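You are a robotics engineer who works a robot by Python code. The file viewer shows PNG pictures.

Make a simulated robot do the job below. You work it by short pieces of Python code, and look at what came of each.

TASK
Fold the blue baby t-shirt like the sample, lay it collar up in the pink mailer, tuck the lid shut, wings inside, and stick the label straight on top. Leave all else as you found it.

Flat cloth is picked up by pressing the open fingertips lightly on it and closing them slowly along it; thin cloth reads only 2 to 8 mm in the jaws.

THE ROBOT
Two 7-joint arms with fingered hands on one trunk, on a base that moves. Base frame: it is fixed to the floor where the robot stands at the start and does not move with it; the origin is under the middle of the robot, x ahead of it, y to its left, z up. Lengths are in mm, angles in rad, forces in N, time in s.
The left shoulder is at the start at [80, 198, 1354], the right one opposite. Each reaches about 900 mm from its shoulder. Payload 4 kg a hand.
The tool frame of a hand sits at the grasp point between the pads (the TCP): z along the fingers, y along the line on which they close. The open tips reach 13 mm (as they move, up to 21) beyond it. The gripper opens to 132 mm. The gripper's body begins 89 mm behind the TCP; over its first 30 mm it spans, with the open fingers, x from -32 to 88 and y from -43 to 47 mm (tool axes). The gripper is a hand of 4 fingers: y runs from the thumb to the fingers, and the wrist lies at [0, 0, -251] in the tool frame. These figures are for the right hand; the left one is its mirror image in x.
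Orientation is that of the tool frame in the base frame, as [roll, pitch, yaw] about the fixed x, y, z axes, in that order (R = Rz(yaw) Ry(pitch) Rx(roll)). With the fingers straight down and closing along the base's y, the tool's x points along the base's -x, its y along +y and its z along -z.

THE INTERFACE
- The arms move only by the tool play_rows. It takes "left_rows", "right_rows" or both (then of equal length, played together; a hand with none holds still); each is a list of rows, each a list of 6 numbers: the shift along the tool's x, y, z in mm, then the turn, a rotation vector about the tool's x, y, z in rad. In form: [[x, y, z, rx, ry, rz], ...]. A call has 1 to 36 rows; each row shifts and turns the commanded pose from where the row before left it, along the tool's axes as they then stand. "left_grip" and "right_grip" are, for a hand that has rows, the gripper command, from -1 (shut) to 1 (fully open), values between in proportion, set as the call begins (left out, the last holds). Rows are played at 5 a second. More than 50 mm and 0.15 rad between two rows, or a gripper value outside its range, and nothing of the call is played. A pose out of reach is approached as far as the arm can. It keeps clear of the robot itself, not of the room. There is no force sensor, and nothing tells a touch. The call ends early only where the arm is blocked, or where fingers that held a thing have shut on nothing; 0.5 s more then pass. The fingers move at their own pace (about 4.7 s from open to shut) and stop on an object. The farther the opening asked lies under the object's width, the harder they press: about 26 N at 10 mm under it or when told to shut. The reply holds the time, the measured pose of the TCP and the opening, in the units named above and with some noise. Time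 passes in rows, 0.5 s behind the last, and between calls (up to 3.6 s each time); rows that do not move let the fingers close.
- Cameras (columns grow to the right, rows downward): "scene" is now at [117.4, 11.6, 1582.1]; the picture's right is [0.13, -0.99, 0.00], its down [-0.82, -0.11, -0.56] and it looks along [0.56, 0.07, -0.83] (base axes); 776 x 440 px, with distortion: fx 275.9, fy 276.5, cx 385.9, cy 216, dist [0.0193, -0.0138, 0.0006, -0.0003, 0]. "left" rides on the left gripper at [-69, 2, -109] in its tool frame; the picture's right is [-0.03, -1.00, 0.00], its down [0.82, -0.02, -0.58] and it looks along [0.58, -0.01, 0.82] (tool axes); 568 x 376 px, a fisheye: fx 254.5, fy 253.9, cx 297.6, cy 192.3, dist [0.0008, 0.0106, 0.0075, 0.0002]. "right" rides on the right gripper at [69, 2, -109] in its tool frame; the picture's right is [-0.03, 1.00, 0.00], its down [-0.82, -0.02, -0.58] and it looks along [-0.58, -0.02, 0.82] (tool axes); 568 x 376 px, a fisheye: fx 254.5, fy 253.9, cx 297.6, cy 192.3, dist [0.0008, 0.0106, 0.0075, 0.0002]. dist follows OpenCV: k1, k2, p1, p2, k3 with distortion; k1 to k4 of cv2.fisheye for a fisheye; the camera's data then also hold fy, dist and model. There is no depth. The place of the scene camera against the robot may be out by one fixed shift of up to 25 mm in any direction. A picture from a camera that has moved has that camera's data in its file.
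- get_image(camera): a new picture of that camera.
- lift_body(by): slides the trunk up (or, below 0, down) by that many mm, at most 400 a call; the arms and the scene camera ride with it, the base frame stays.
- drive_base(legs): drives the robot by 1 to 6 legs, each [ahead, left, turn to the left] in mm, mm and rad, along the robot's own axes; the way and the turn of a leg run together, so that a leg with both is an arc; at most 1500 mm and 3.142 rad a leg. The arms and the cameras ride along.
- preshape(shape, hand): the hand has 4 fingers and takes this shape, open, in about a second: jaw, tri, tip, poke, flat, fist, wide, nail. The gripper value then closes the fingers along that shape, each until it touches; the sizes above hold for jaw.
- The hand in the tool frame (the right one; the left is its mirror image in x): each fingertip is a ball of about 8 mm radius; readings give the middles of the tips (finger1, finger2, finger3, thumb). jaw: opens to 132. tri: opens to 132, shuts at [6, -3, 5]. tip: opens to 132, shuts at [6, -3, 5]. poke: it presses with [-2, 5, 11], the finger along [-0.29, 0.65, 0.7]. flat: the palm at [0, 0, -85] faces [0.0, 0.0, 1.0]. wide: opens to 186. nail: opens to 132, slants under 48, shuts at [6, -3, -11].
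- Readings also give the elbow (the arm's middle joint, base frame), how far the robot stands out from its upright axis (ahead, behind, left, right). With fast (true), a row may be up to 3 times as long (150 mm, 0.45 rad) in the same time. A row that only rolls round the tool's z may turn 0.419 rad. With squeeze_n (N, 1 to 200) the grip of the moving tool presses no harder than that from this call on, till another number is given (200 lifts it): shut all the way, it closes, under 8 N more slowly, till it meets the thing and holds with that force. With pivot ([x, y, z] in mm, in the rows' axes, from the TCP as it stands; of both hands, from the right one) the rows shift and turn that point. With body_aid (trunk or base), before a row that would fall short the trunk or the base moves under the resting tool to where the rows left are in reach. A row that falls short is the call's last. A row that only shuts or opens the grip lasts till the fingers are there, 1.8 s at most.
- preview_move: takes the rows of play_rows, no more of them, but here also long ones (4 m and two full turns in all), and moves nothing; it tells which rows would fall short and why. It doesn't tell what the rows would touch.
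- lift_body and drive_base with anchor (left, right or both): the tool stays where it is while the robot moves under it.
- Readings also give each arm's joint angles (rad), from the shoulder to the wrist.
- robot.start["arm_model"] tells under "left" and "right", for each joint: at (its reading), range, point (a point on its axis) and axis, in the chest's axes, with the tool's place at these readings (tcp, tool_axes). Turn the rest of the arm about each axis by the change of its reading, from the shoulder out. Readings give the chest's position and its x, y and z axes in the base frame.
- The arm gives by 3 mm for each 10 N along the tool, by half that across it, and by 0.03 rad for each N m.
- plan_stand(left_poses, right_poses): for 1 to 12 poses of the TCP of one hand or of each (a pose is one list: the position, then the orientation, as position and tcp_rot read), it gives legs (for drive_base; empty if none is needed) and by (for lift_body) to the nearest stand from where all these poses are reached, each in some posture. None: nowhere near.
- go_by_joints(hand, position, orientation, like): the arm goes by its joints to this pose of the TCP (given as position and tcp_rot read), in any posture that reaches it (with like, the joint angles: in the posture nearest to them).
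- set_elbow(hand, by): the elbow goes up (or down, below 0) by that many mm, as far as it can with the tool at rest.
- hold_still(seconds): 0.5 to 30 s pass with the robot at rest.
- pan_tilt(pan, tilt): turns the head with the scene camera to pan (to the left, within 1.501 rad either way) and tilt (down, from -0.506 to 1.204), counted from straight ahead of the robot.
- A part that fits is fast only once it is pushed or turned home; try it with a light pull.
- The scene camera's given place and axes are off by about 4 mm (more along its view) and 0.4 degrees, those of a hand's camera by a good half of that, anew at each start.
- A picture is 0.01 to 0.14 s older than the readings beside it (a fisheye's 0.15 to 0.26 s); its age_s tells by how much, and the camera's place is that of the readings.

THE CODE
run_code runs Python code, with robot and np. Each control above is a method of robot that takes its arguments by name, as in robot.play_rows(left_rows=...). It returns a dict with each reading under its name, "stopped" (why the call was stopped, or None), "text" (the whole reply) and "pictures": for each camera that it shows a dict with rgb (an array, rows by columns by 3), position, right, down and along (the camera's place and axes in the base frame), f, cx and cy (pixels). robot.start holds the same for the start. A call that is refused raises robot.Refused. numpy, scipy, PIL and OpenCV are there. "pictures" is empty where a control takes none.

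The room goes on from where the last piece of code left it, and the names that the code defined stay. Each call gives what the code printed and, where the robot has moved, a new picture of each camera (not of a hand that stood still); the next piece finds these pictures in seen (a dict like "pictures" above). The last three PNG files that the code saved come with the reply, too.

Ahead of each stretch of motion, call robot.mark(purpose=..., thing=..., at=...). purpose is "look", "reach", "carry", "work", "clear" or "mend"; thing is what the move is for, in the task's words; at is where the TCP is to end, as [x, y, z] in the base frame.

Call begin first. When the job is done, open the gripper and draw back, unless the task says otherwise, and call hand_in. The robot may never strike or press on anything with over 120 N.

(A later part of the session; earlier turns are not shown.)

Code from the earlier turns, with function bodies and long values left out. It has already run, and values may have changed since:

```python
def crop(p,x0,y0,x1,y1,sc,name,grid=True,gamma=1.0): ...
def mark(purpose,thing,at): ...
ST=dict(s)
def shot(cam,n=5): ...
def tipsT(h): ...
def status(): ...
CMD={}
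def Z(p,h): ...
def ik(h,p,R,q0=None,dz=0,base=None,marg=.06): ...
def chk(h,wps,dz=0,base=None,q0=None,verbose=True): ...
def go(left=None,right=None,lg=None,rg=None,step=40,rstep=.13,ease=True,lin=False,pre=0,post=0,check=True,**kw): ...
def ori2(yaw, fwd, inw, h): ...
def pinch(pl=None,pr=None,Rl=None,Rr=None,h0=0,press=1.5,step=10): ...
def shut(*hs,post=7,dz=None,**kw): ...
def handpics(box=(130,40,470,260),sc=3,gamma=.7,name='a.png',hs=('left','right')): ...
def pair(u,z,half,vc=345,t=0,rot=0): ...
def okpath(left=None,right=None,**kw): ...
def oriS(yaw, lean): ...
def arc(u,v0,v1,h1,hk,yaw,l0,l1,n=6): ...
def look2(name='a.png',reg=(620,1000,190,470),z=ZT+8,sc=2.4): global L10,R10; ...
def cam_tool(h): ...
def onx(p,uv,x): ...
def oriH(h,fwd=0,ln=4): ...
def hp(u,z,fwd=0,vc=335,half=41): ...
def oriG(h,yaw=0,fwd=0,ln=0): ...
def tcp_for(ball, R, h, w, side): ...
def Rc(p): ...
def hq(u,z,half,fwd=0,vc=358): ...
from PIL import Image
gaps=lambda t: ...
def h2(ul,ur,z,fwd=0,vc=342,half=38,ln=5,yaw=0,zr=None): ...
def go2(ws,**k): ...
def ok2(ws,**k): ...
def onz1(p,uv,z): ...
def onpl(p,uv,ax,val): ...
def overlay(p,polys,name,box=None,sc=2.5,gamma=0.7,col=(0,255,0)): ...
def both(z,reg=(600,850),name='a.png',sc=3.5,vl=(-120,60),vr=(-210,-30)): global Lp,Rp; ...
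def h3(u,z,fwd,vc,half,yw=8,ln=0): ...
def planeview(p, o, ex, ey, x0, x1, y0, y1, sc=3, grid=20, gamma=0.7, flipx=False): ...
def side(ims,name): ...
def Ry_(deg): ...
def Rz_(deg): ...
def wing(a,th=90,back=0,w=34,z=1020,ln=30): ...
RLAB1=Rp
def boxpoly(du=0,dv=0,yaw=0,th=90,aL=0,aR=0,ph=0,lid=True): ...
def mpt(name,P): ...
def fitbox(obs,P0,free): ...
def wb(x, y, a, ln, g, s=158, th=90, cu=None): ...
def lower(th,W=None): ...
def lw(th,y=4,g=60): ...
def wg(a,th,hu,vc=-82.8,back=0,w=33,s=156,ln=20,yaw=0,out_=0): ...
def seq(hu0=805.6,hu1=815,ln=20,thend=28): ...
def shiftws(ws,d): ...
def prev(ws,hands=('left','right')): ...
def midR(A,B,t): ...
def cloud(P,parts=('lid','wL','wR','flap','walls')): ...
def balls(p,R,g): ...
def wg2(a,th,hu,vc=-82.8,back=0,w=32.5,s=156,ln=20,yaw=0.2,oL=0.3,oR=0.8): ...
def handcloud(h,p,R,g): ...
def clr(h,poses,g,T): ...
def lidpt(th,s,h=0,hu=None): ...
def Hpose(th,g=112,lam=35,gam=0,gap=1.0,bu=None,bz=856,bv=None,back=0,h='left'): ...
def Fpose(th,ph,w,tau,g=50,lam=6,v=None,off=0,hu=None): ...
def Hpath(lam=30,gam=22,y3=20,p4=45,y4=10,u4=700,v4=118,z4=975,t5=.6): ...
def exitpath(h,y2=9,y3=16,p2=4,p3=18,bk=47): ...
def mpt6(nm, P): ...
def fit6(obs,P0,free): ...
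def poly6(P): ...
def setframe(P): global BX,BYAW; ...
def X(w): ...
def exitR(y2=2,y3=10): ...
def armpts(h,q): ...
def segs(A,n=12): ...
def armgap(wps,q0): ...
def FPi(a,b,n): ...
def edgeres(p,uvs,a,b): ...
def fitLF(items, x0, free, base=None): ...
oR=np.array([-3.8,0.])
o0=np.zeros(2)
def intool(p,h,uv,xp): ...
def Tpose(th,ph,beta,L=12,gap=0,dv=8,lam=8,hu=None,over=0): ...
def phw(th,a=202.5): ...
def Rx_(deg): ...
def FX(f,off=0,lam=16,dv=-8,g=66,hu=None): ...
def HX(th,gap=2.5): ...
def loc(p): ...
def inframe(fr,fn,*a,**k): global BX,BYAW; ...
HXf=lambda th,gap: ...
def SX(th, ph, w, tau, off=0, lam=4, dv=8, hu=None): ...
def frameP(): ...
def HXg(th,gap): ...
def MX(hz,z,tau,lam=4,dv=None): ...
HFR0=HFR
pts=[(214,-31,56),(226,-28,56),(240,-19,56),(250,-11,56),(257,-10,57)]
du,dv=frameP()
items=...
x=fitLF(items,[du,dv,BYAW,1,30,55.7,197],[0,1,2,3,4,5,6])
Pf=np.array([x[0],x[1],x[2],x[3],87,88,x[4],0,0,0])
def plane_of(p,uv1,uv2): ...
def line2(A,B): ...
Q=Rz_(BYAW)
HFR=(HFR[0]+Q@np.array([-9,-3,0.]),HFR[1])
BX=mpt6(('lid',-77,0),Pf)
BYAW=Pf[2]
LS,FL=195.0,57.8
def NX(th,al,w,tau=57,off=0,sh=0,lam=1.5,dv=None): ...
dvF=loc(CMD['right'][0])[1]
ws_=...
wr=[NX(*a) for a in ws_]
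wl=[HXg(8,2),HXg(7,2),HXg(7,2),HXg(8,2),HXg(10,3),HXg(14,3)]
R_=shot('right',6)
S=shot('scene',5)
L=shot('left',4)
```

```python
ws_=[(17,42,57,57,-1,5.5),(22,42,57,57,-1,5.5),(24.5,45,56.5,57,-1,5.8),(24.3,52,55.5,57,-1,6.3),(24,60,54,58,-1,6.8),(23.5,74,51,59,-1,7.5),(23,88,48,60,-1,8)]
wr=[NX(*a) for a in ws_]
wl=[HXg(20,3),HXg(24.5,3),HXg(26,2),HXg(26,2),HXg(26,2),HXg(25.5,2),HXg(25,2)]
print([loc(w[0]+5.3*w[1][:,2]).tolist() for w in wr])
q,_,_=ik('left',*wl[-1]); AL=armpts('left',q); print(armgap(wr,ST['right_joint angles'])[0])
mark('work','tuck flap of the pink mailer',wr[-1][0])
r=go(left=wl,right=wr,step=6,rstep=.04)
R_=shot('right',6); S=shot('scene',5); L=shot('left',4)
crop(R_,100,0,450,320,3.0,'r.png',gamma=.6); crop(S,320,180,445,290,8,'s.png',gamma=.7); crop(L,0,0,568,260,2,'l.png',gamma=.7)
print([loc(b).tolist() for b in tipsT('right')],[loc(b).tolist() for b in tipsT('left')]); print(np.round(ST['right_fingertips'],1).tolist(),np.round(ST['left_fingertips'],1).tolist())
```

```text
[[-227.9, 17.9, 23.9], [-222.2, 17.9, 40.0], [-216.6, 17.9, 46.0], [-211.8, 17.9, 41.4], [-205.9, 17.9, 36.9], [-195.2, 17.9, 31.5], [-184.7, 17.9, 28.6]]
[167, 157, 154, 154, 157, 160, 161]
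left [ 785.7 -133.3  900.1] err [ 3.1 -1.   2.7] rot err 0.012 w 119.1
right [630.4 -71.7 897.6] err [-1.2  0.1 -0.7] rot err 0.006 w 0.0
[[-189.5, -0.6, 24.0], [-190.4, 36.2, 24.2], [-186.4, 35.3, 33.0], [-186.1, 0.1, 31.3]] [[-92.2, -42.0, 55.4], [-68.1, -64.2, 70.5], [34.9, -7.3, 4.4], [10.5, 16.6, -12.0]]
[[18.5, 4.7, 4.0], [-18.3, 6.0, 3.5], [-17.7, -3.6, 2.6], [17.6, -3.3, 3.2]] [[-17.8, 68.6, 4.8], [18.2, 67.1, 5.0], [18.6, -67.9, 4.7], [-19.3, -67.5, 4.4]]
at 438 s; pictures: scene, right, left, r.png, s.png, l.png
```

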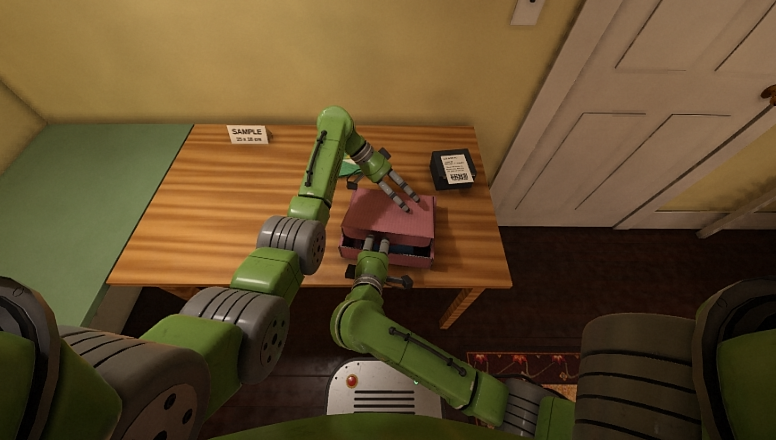

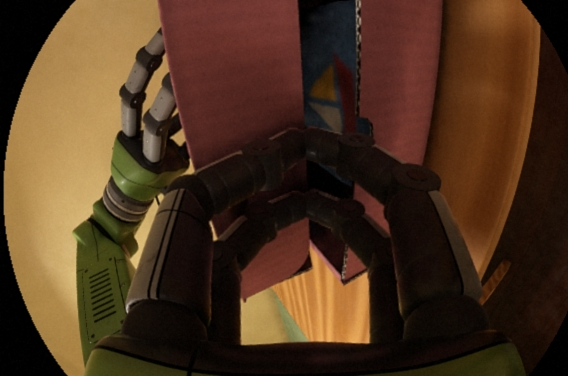

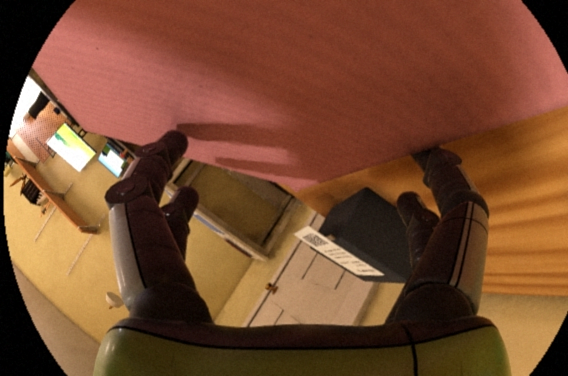

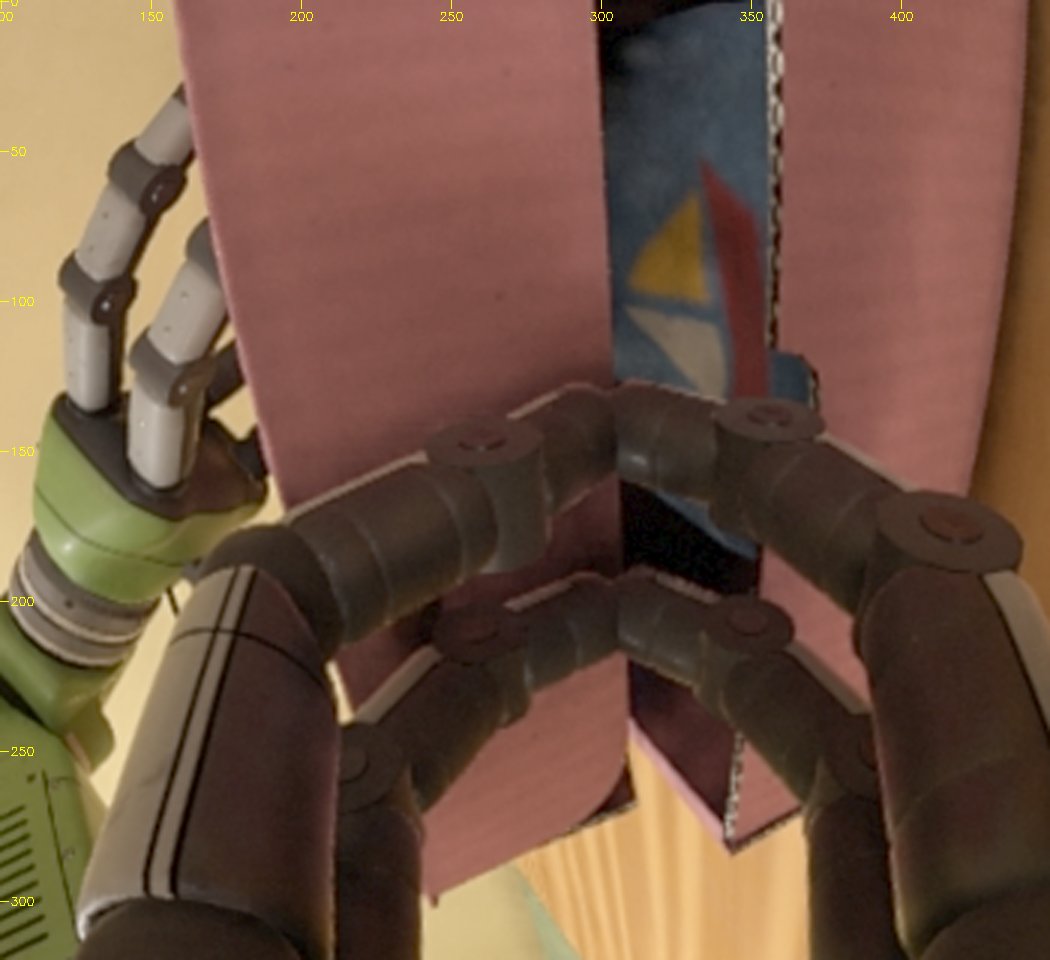

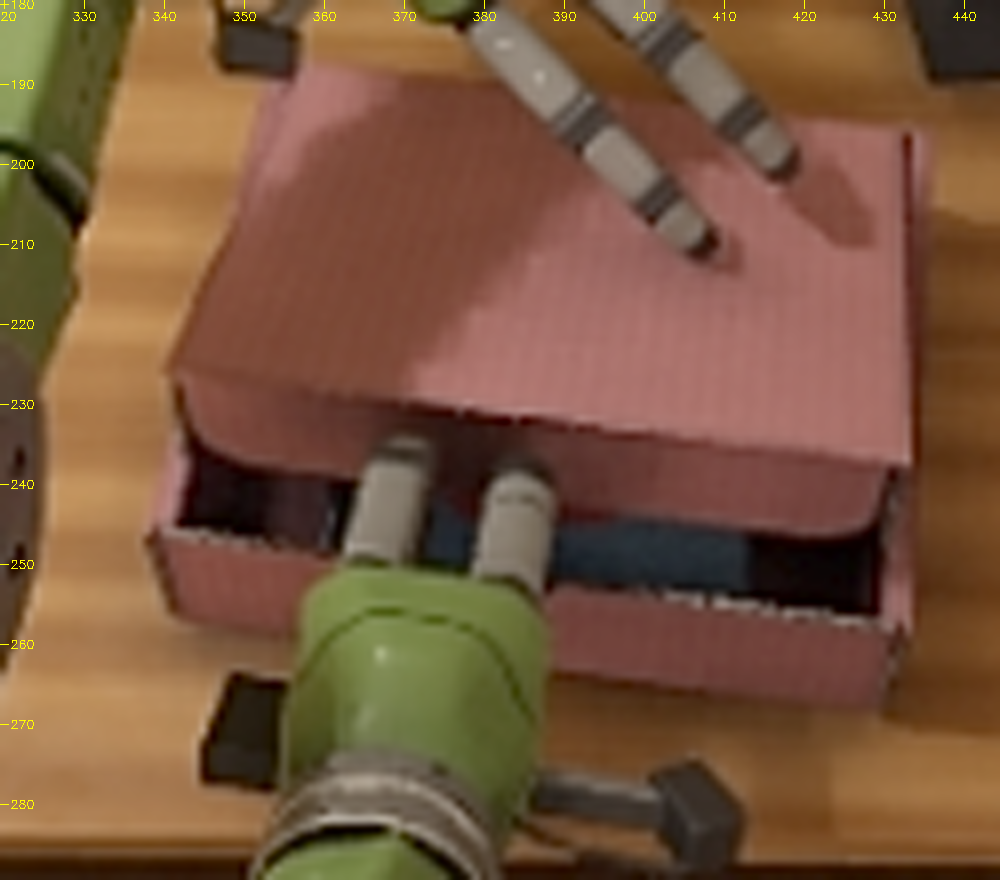

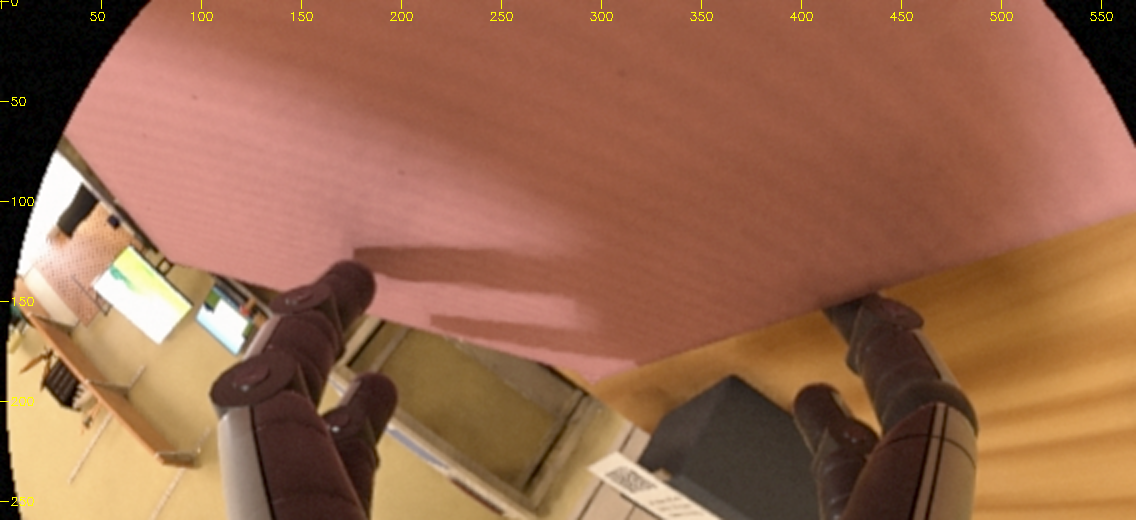

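```python
tipl=line2(plane_of(S,(355,237.7),(415,246.2)),plane_of(R_,np.array((300,20))+oR,np.array((309,232))+oR)); print('tip',tipl)
print('wall top',line2(plane_of(S,(345,246.7),(420,256.2)),plane_of(R_,np.array((358,20))+oR,np.array((344,270))+oR)))
print('wall top z866',[loc(onz1(R_,np.array(uv)+oR,866)).tolist() for uv in ((358,20),(357,100),(344,270))])
print('crease',line2(plane_of(S,(350,227.2),(425,237)),plane_of(R_,np.array((160,20))+oR,np.array((192,165))+oR)))
print('hull corners now',[loc(onz1(R_,np.array(uv)+oR,822)).tolist() for uv in ((333,52),(350,73))])
S0=dict(S); S0['position']=np.array(S['position'])+[0,0,8.8]
print('hull corners before',[(onz1(S0,uv,822)-[805.6,-82.8,867]).round(1).tolist() for uv in ((280+466/4-.5,90+612/4-.5),(280+448/4-.5,90+640/4-.5))])
print('L back',[loc(onz1(L,uv,868)).tolist() for uv in ((345,174),(400,158),(500,126))])
```

```text
tip [[-179.7, -50.0, 20.2], [-179.0, 10.0, 20.4], [-178.3, 70.0, 20.6]]
wall top [[-197.3, -50.0, 1.5], [-198.1, 10.0, 2.4], [-198.9, 70.0, 3.3]]
wall top z866 [[-194.6, -58.3, -1.0], [-194.4, -19.2, -1.0], [-193.9, 113.7, -1.0]]
crease [[-182.4, -50.0, 79.3], [-182.3, 10.0, 79.6], [-182.3, 70.0, 80.0]]
hull corners now [[-115.7, -35.9, -45.0], [-136.6, -21.1, -45.0]]
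hull corners before [[-129.8, -38.4, -45.0], [-152.0, -25.2, -45.0]]
L back [[0.8, -38.2, 1.0], [1.7, 9.2, 1.0], [1.1, 64.1, 1.0]]
at 438 s; pictures: none, as the robot has not moved
```

```python
wr=[MX(h_,z_,60,lam=1.5) for h_,z_ in ((187.3,21),(190.3,20.5),(193,20.5),(197,20.5))]
wl=[HXg(22,0),HXg(17,0),HXg(13.5,0),HXg(10.5,0)]
mark('work','lid and tuck flap of the pink mailer',wr[-1][0])
r=go(left=wl,right=wr,step=3,rstep=.03)
R_=shot('right',6); S=shot('scene',5); L=shot('left',4)
crop(R_,100,0,450,320,3.0,'r.png',gamma=.6); crop(S,320,180,445,290,8,'s.png',gamma=.7); crop(L,0,0,568,260,2,'l.png',gamma=.7)
print([loc(b).tolist() for b in tipsT('right')],[loc(b).tolist() for b in tipsT('left')]); print(np.round(ST['right_fingertips'],1).tolist(),np.round(ST['left_fingertips'],1).tolist())
```

```text
left [ 775.1 -132.   893.6] err [ 3.  -1.5  5.8] rot err 0.016 w 120.2
right [618.4 -70.8 888.4] err [-1.1 -0.8 -1.7] rot err 0.009 w 0.0
[[-201.6, -1.4, 14.7], [-202.5, 35.4, 15.1], [-198.4, 34.5, 23.8], [-198.2, -0.8, 22.1]] [[-106.2, -39.9, 34.0], [-87.3, -63.7, 53.1], [29.1, -10.0, 11.0], [10.9, 15.2, -7.1]]
[[18.5, 4.7, 4.0], [-18.3, 6.0, 3.5], [-17.7, -3.6, 2.6], [17.6, -3.3, 3.2]] [[-17.7, 67.8, 6.2], [18.2, 67.1, 5.0], [18.6, -67.9, 4.7], [-17.4, -68.0, 4.2]]
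at 440 s; pictures: scene, right, left, r.png, s.png, l.png
```

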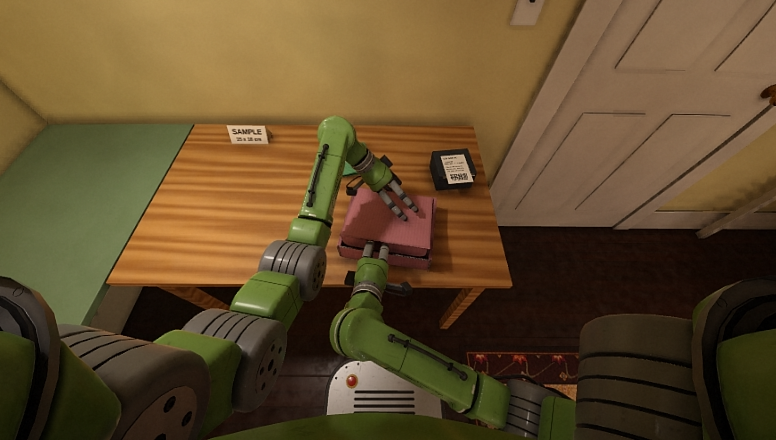

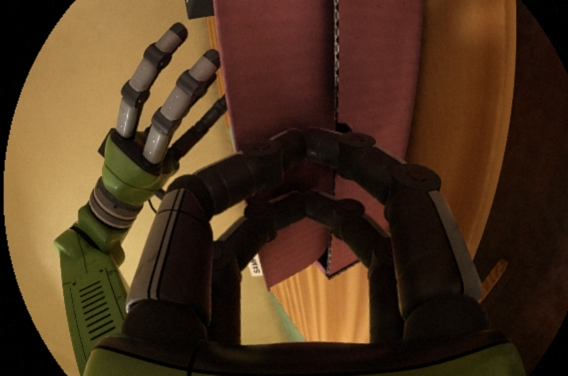

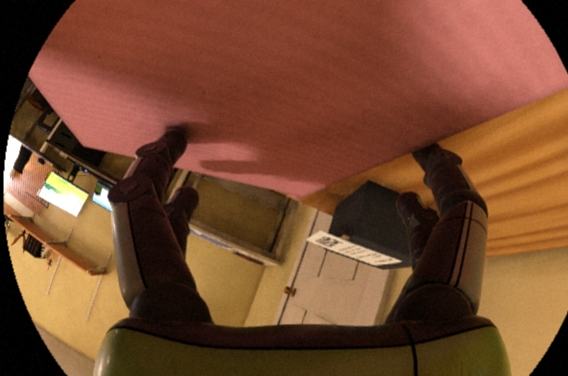

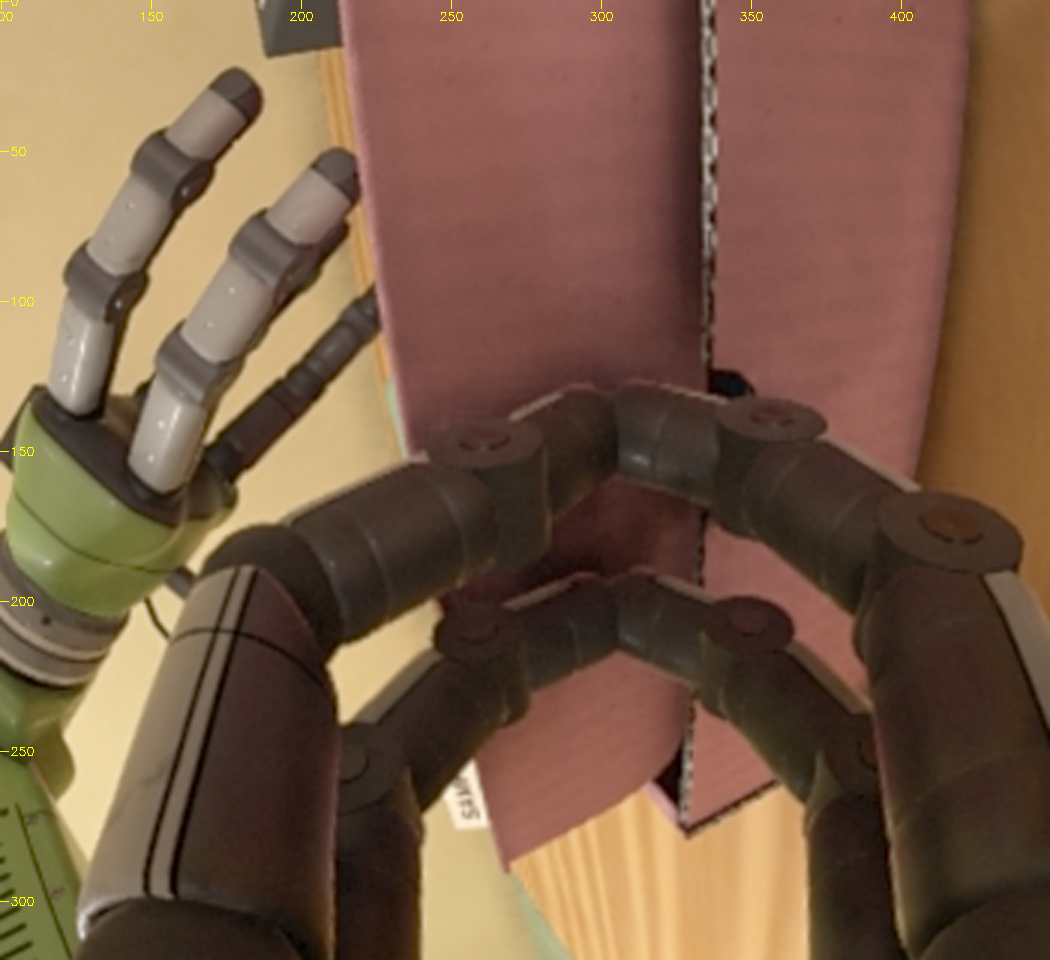

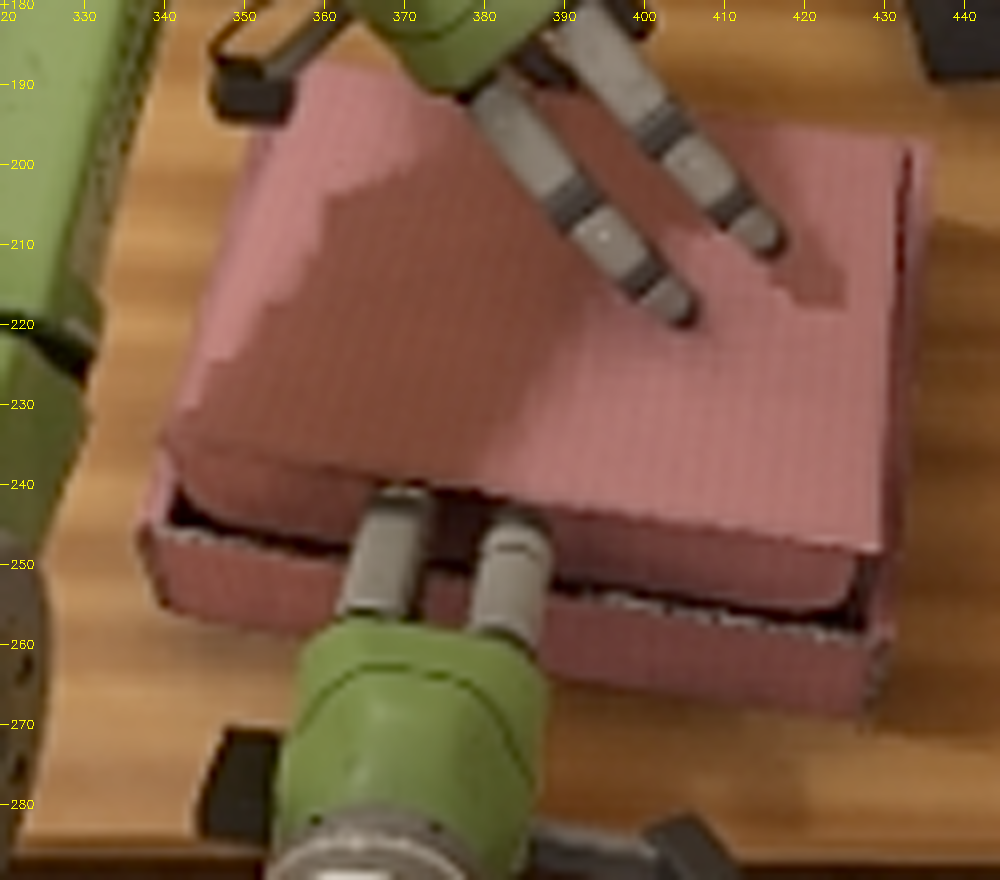

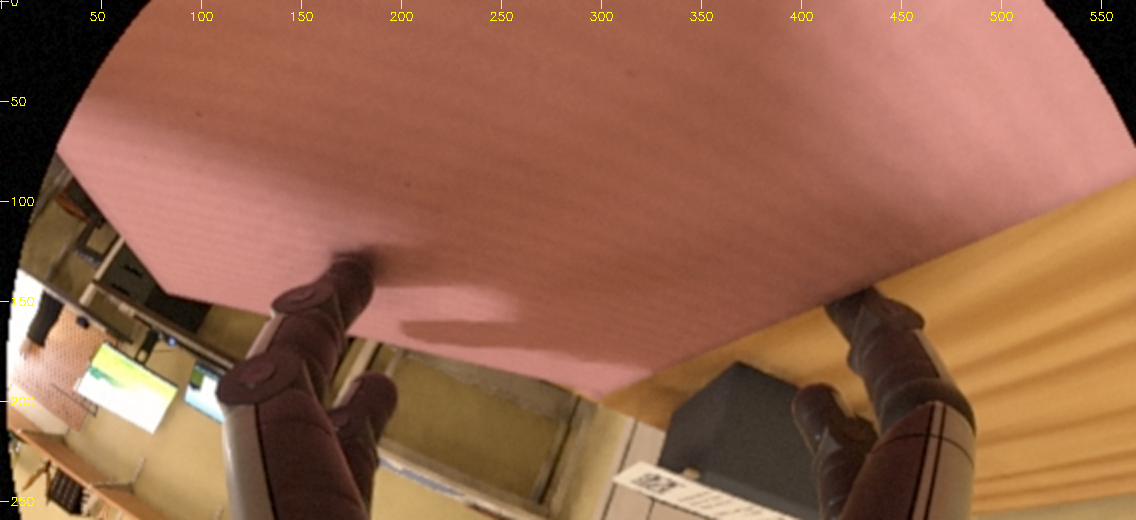

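```python
print('crease',line2(plane_of(S,(350,236),(425,247)),plane_of(R_,np.array((215,20))+oR,np.array((235,148))+oR)))
print('wall top z866',[loc(onz1(R_,np.array(uv)+oR,866)).tolist() for uv in ((336,20),(336,100),(328,270))])
print('L crease',[loc(onz1(L,(83,146),z)).tolist() for z in (915,920,925)])
crop(R_,300,90,380,150,12,'r.png',gamma=.45); crop(R_,290,230,360,290,12,'l.png',gamma=.5)
```

```text
crease [[-192.7, -50.0, 49.1], [-191.5, 10.0, 49.1], [-190.3, 70.0, 49.1]]
wall top z866 [[-202.8, -58.9, -1.0], [-201.7, -20.2, -1.0], [-196.4, 116.6, -1.0]]
L crease [[-191.1, -106.3, 48.0], [-172.0, -74.1, 53.0], [-153.0, -41.9, 58.0]]
at 440 s; pictures: r.png, l.png
```

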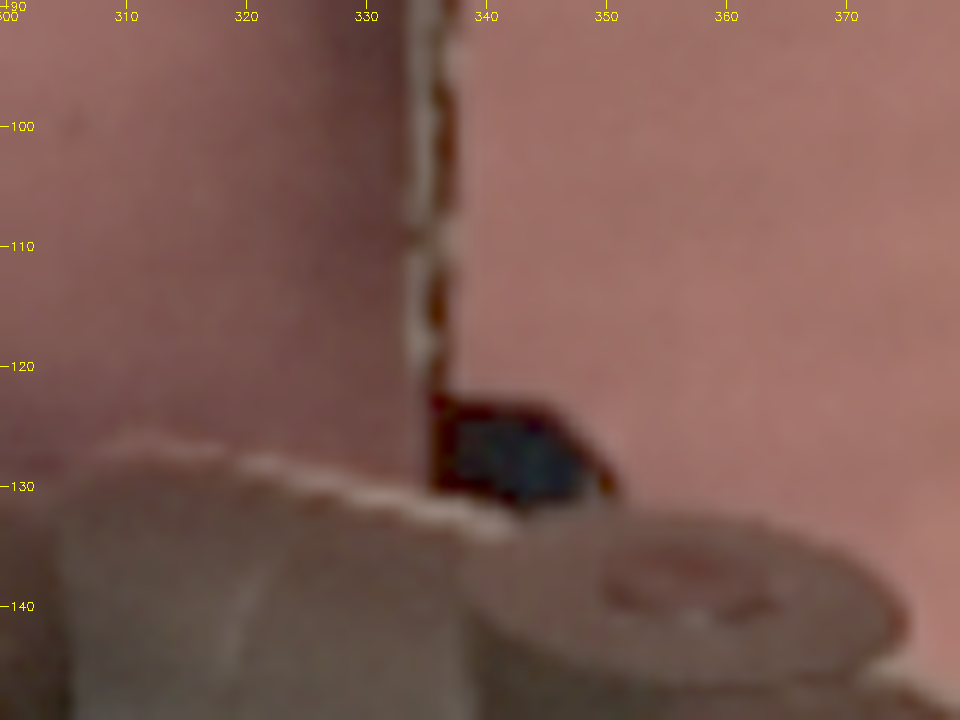

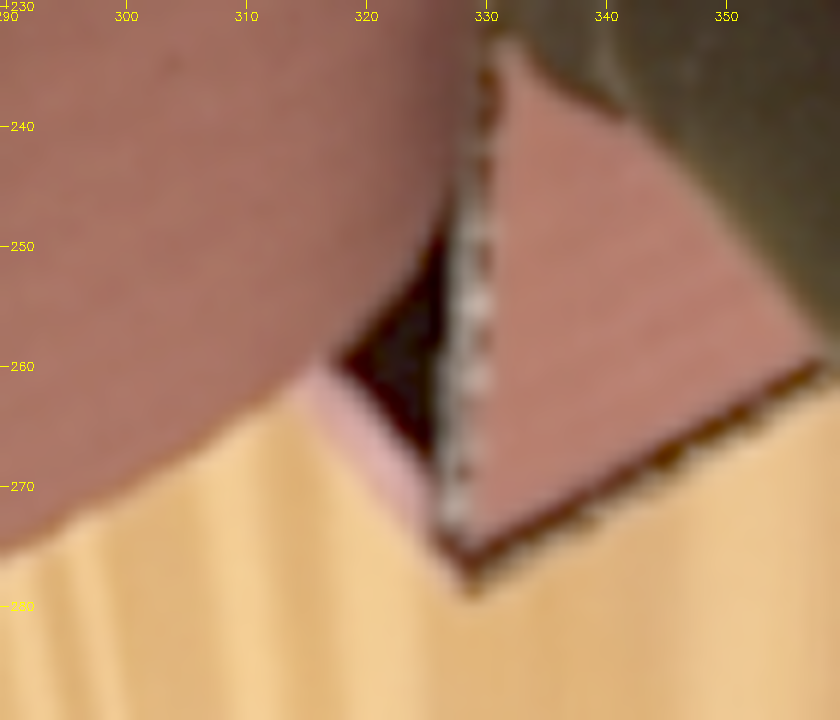

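```python
wr=[MX(h_,z_,t_,lam=1.5,dv=dvF+d_) for h_,z_,t_,d_ in ((199.5,20.5,60,0),(205,22,60,0),(214,28,58,-3),(222,38,55,-10),(226,48,52,-20))]
wl=[HXg(8,0),HXg(5.5,0),HXg(2.5,0),HXg(0,0),HXg(-1.5,0)]
mark('work','lid of the pink mailer',wl[-1][0])
r=go(left=wl,right=wr,step=5,rstep=.03)
R_=shot('right',6); S=shot('scene',5); L=shot('left',4)
crop(R_,100,0,450,320,3.0,'r.png',gamma=.6); crop(S,320,180,445,290,8,'s.png',gamma=.7); crop(L,0,0,568,260,2,'l.png',gamma=.7)
print([loc(b).tolist() for b in tipsT('right')],[loc(b).tolist() for b in tipsT('left')]); print(np.round(ST['left_fingertips'],1).tolist())
```

```text
left [ 767.1 -129.1  882.8] err [ 1.6 -1.2  4.1] rot err 0.010 w 119.9
right [589.1 -86.7 917.3] err [ 0.8 -1.  -1. ] rot err 0.007 w 10.0
[[-230.6, -20.7, 42.8], [-231.2, 14.8, 44.8], [-223.7, 14.4, 55.4], [-222.3, -21.6, 53.7]] [[-115.8, -33.3, 11.0], [-101.6, -60.2, 31.0], [23.1, -11.6, 13.1], [9.7, 15.4, -6.6]]
[[-18.2, 67.8, 4.7], [18.2, 67.1, 5.0], [18.6, -67.9, 4.7], [-17.4, -68.0, 4.2]]
at 444 s; pictures: scene, right, left, r.png, s.png, l.png
```

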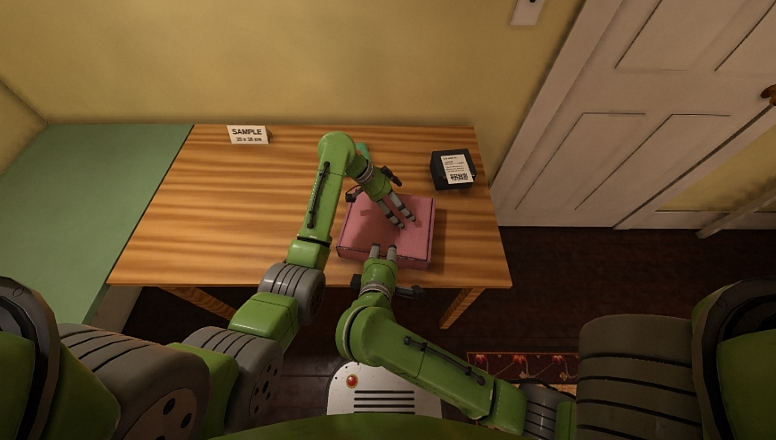

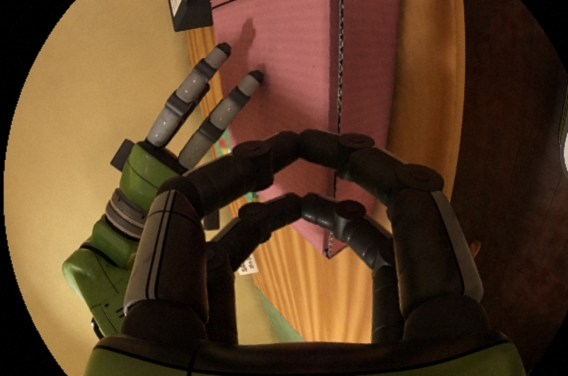

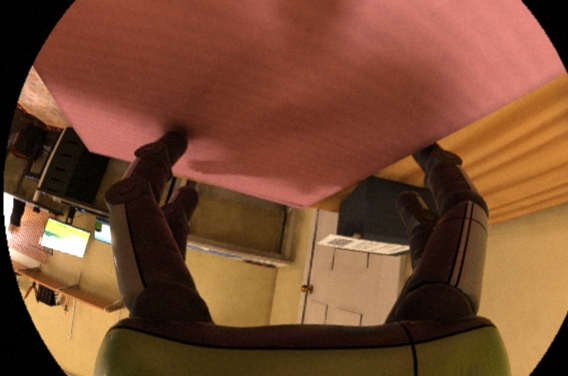

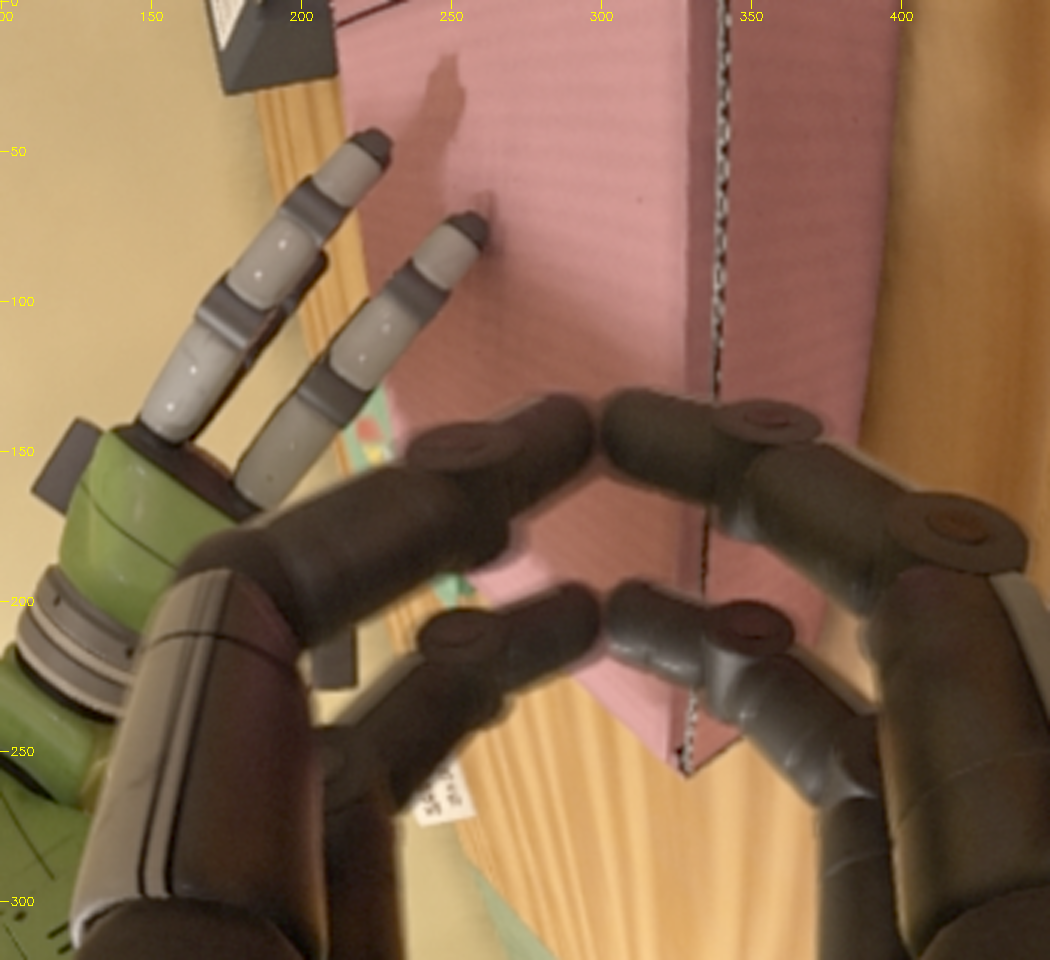

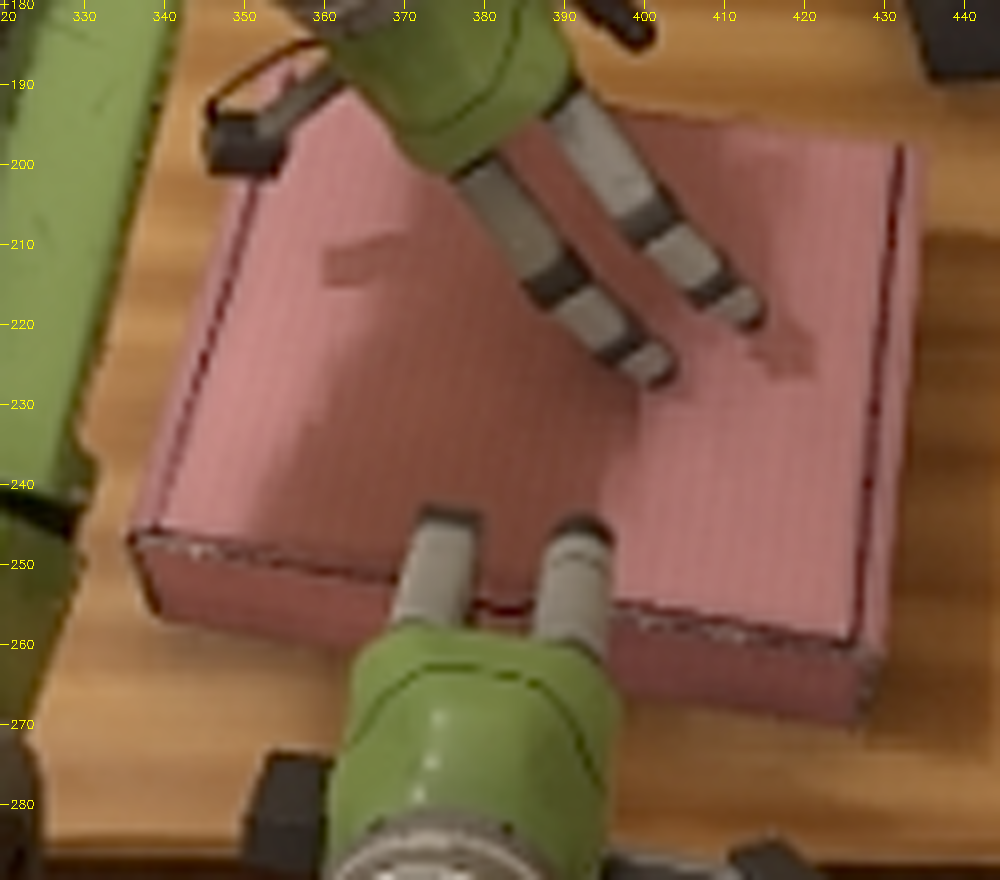

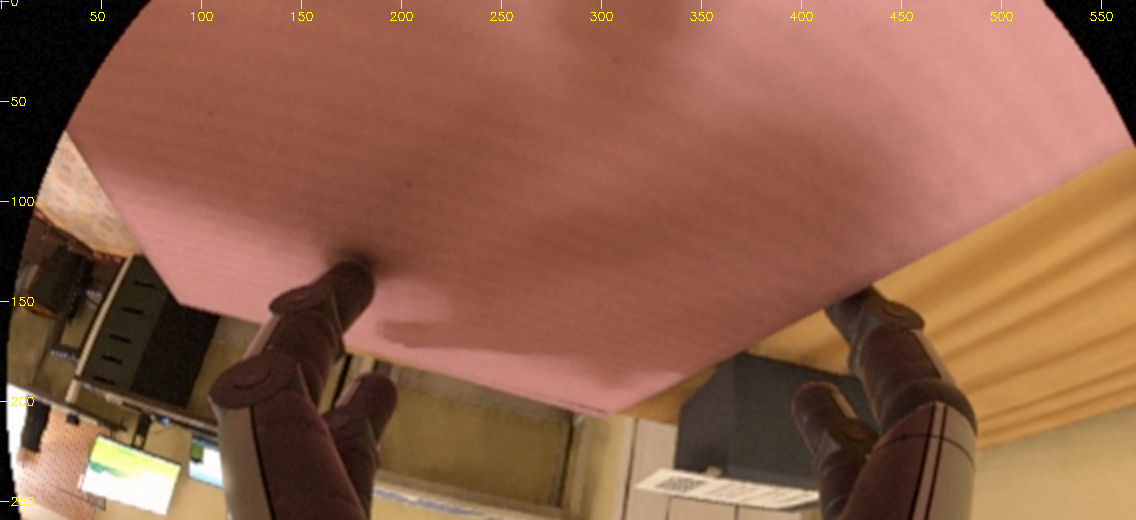

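```python
mark('work','lid of the pink mailer',HXg(-4,0)[0])
r=go(left=[HXg(-4,0)],step=1.5,rstep=.02,post=1)
R_=shot('right',6); S=shot('scene',8); L=shot('left',6)
a=Image.fromarray(crop(R_,300,0,380,120,6,None,gamma=.6)); b=Image.fromarray(crop(R_,300,200,380,280,6,None,gamma=.6)); side([a,b],'r.png')
crop(S,420,140,490,200,14,'s.png',gamma=.7); crop(L,300,160,450,280,7,'l.png',gamma=.6)
print([loc(b).tolist() for b in tipsT('left')], ST['right_width'],np.round(ST['right_fingertips'],1).tolist())
```

```text
left [ 766.4 -129.   880.3] err [ 1.7 -0.9  3.8] rot err 0.007 w 119.9
[[-116.3, -33.2, 5.7], [-102.9, -60.4, 25.8], [22.4, -11.6, 13.4], [9.8, 15.8, -6.4]] 12.7 [[17.8, 6.4, 3.3], [-17.9, 7.8, 2.2], [-17.7, -8.3, 2.2], [18.7, -9.4, 1.5]]
at 447 s; pictures: scene, r.png, s.png, l.png
```

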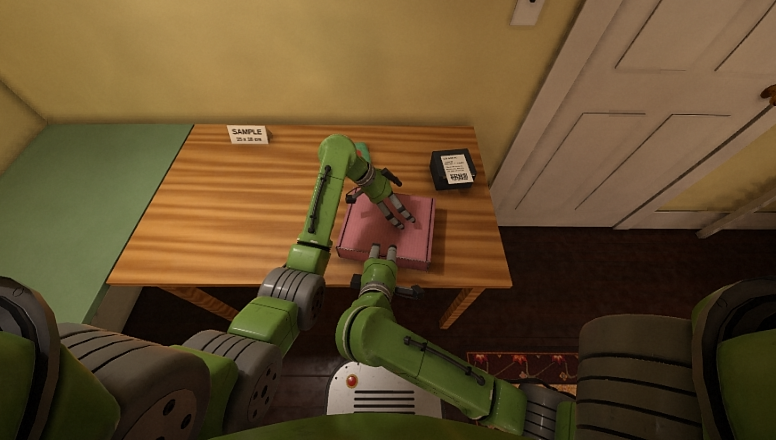

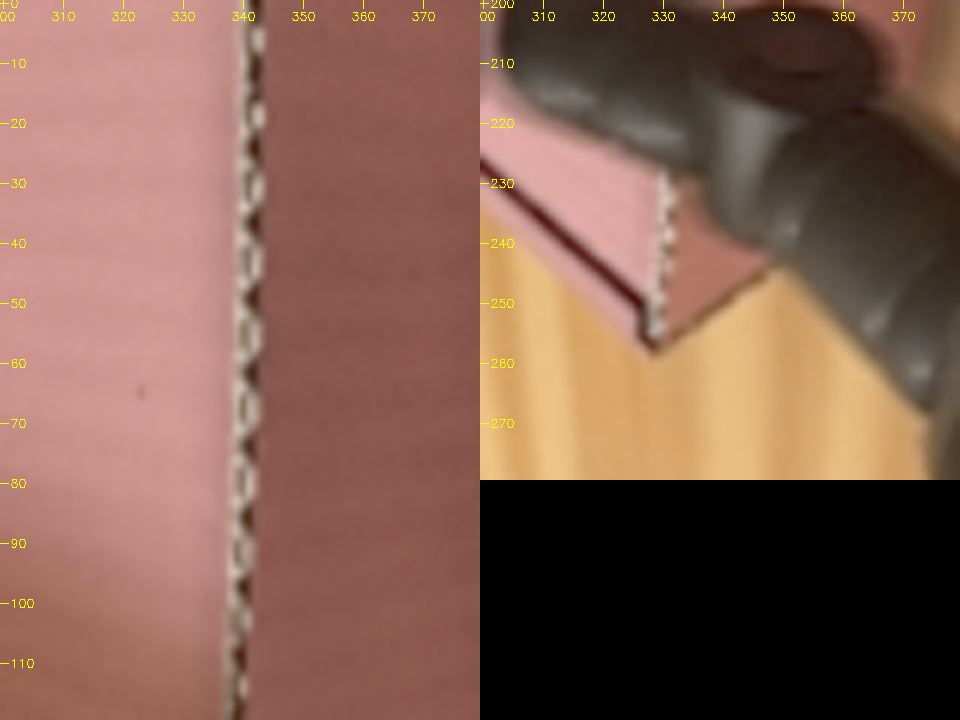

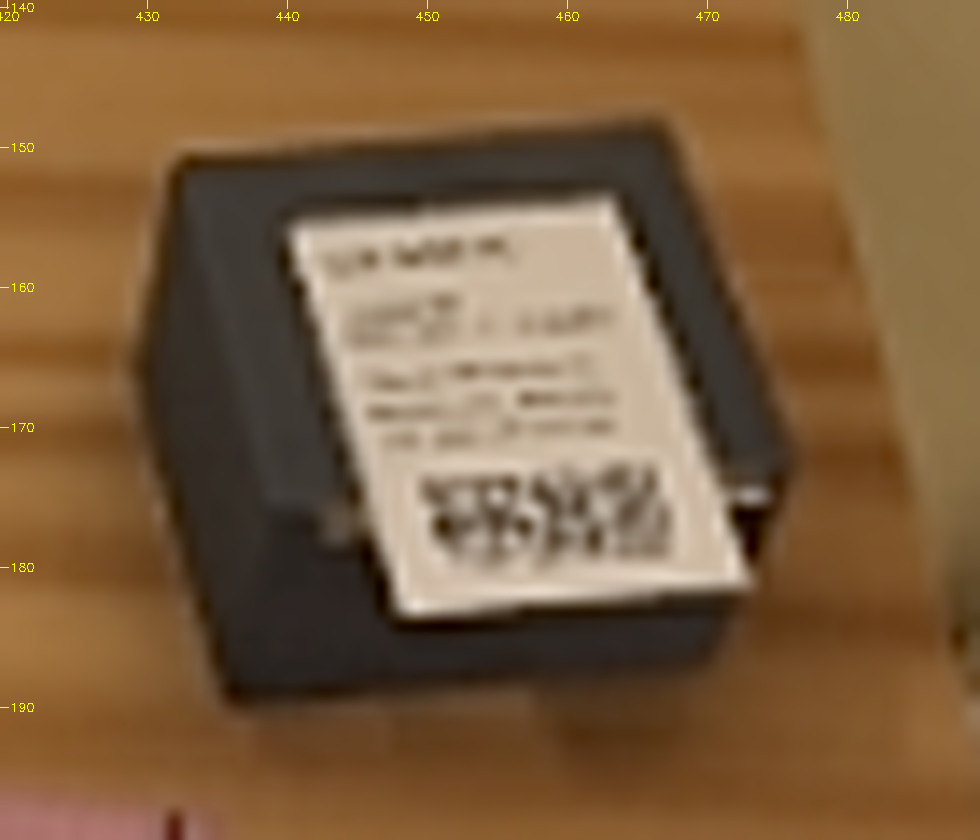

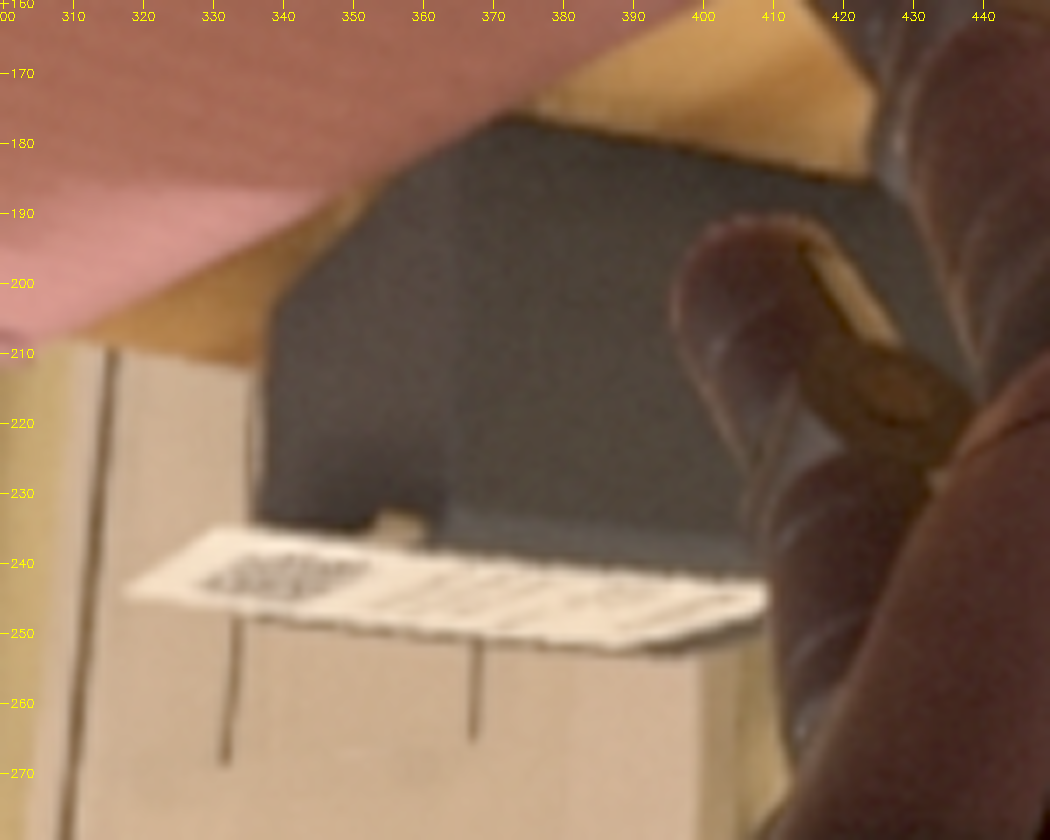

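```python
def tri2(obs):
    A=np.zeros((3,3));b=np.zeros(3);rs=[]
    for p,uv in obs:
        c=np.array(p['position']); d=onz1(p,uv,0)-c; d/=np.linalg.norm(d); M=np.eye(3)-np.outer(d,d); A+=M;b+=M@c; rs.append((c,M))
    x=np.linalg.solve(A,b); return x,[round(float(np.linalg.norm(M@(x-c))),1) for c,M in rs]
for nm,s_,l_ in (('NL',(448.2,183.5),(331,235)),('NR',(473.3,181.2),(317,244.8)),('FR',(463.5,153.3),(388,252)),('disp front-left bottom',(436,190),(372,176)),('disp front-left top',(439,176),(363,233)),('disp front-right top',(476,173),(336,234))):
    try: print(nm,tri2([(S,s_),(L,l_)]))
    except Exception as e: print(nm,e)
for z in (876,880): print([onz1(S,uv,z).round(1).tolist() for uv in ((448.2,183.5),(473.3,181.2),(440,154.8),(463.5,153.3))])
print([onz1(S,uv,803.5).round(1).tolist() for uv in ((436,190),(470,187),(429,167))])
print('box corners',[onz1(S,uv,866).round(1).tolist() for uv in ((335.5,246.5),(430,261.5),(435.3,198))])
print(L['position'])
overlay(RLAB1,[],'r.png',sc=1.8)
```

```text
NL (array([ 843.1, -280. ,  874. ]), [0.1, 0.1])
NR (array([ 851.7, -356.8,  874.6]), [0.2, 0.2])
FR (array([ 965.7, -344.6,  875.5]), [1.4, 1.4])
disp front-left bottom (array([ 880.7, -258.1,  798.6]), [2.7, 2.7])
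disp front-left top (array([ 872.3, -255.8,  872.6]), [1.2, 1.2])
disp front-right top (array([ 894.1, -379.1,  853.6]), [6.5, 6.5])
[[841.5, -279.4, 876.0], [850.3, -356.2, 876.0], [960.5, -267.3, 876.0], [967.1, -344.2, 876.0]]
[[838.2, -278.3, 880.0], [847.0, -354.6, 880.0], [956.5, -266.2, 880.0], [963.1, -342.6, 880.0]]
[[873.5, -257.0, 803.5], [886.0, -370.7, 803.5], [974.7, -242.4, 803.5]]
box corners [[636.7, 40.7, 866.0], [594.3, -204.9, 866.0], [794.9, -237.8, 866.0]]
[742.1 -12.6 931.5]
at 447 s; pictures: r.png
```

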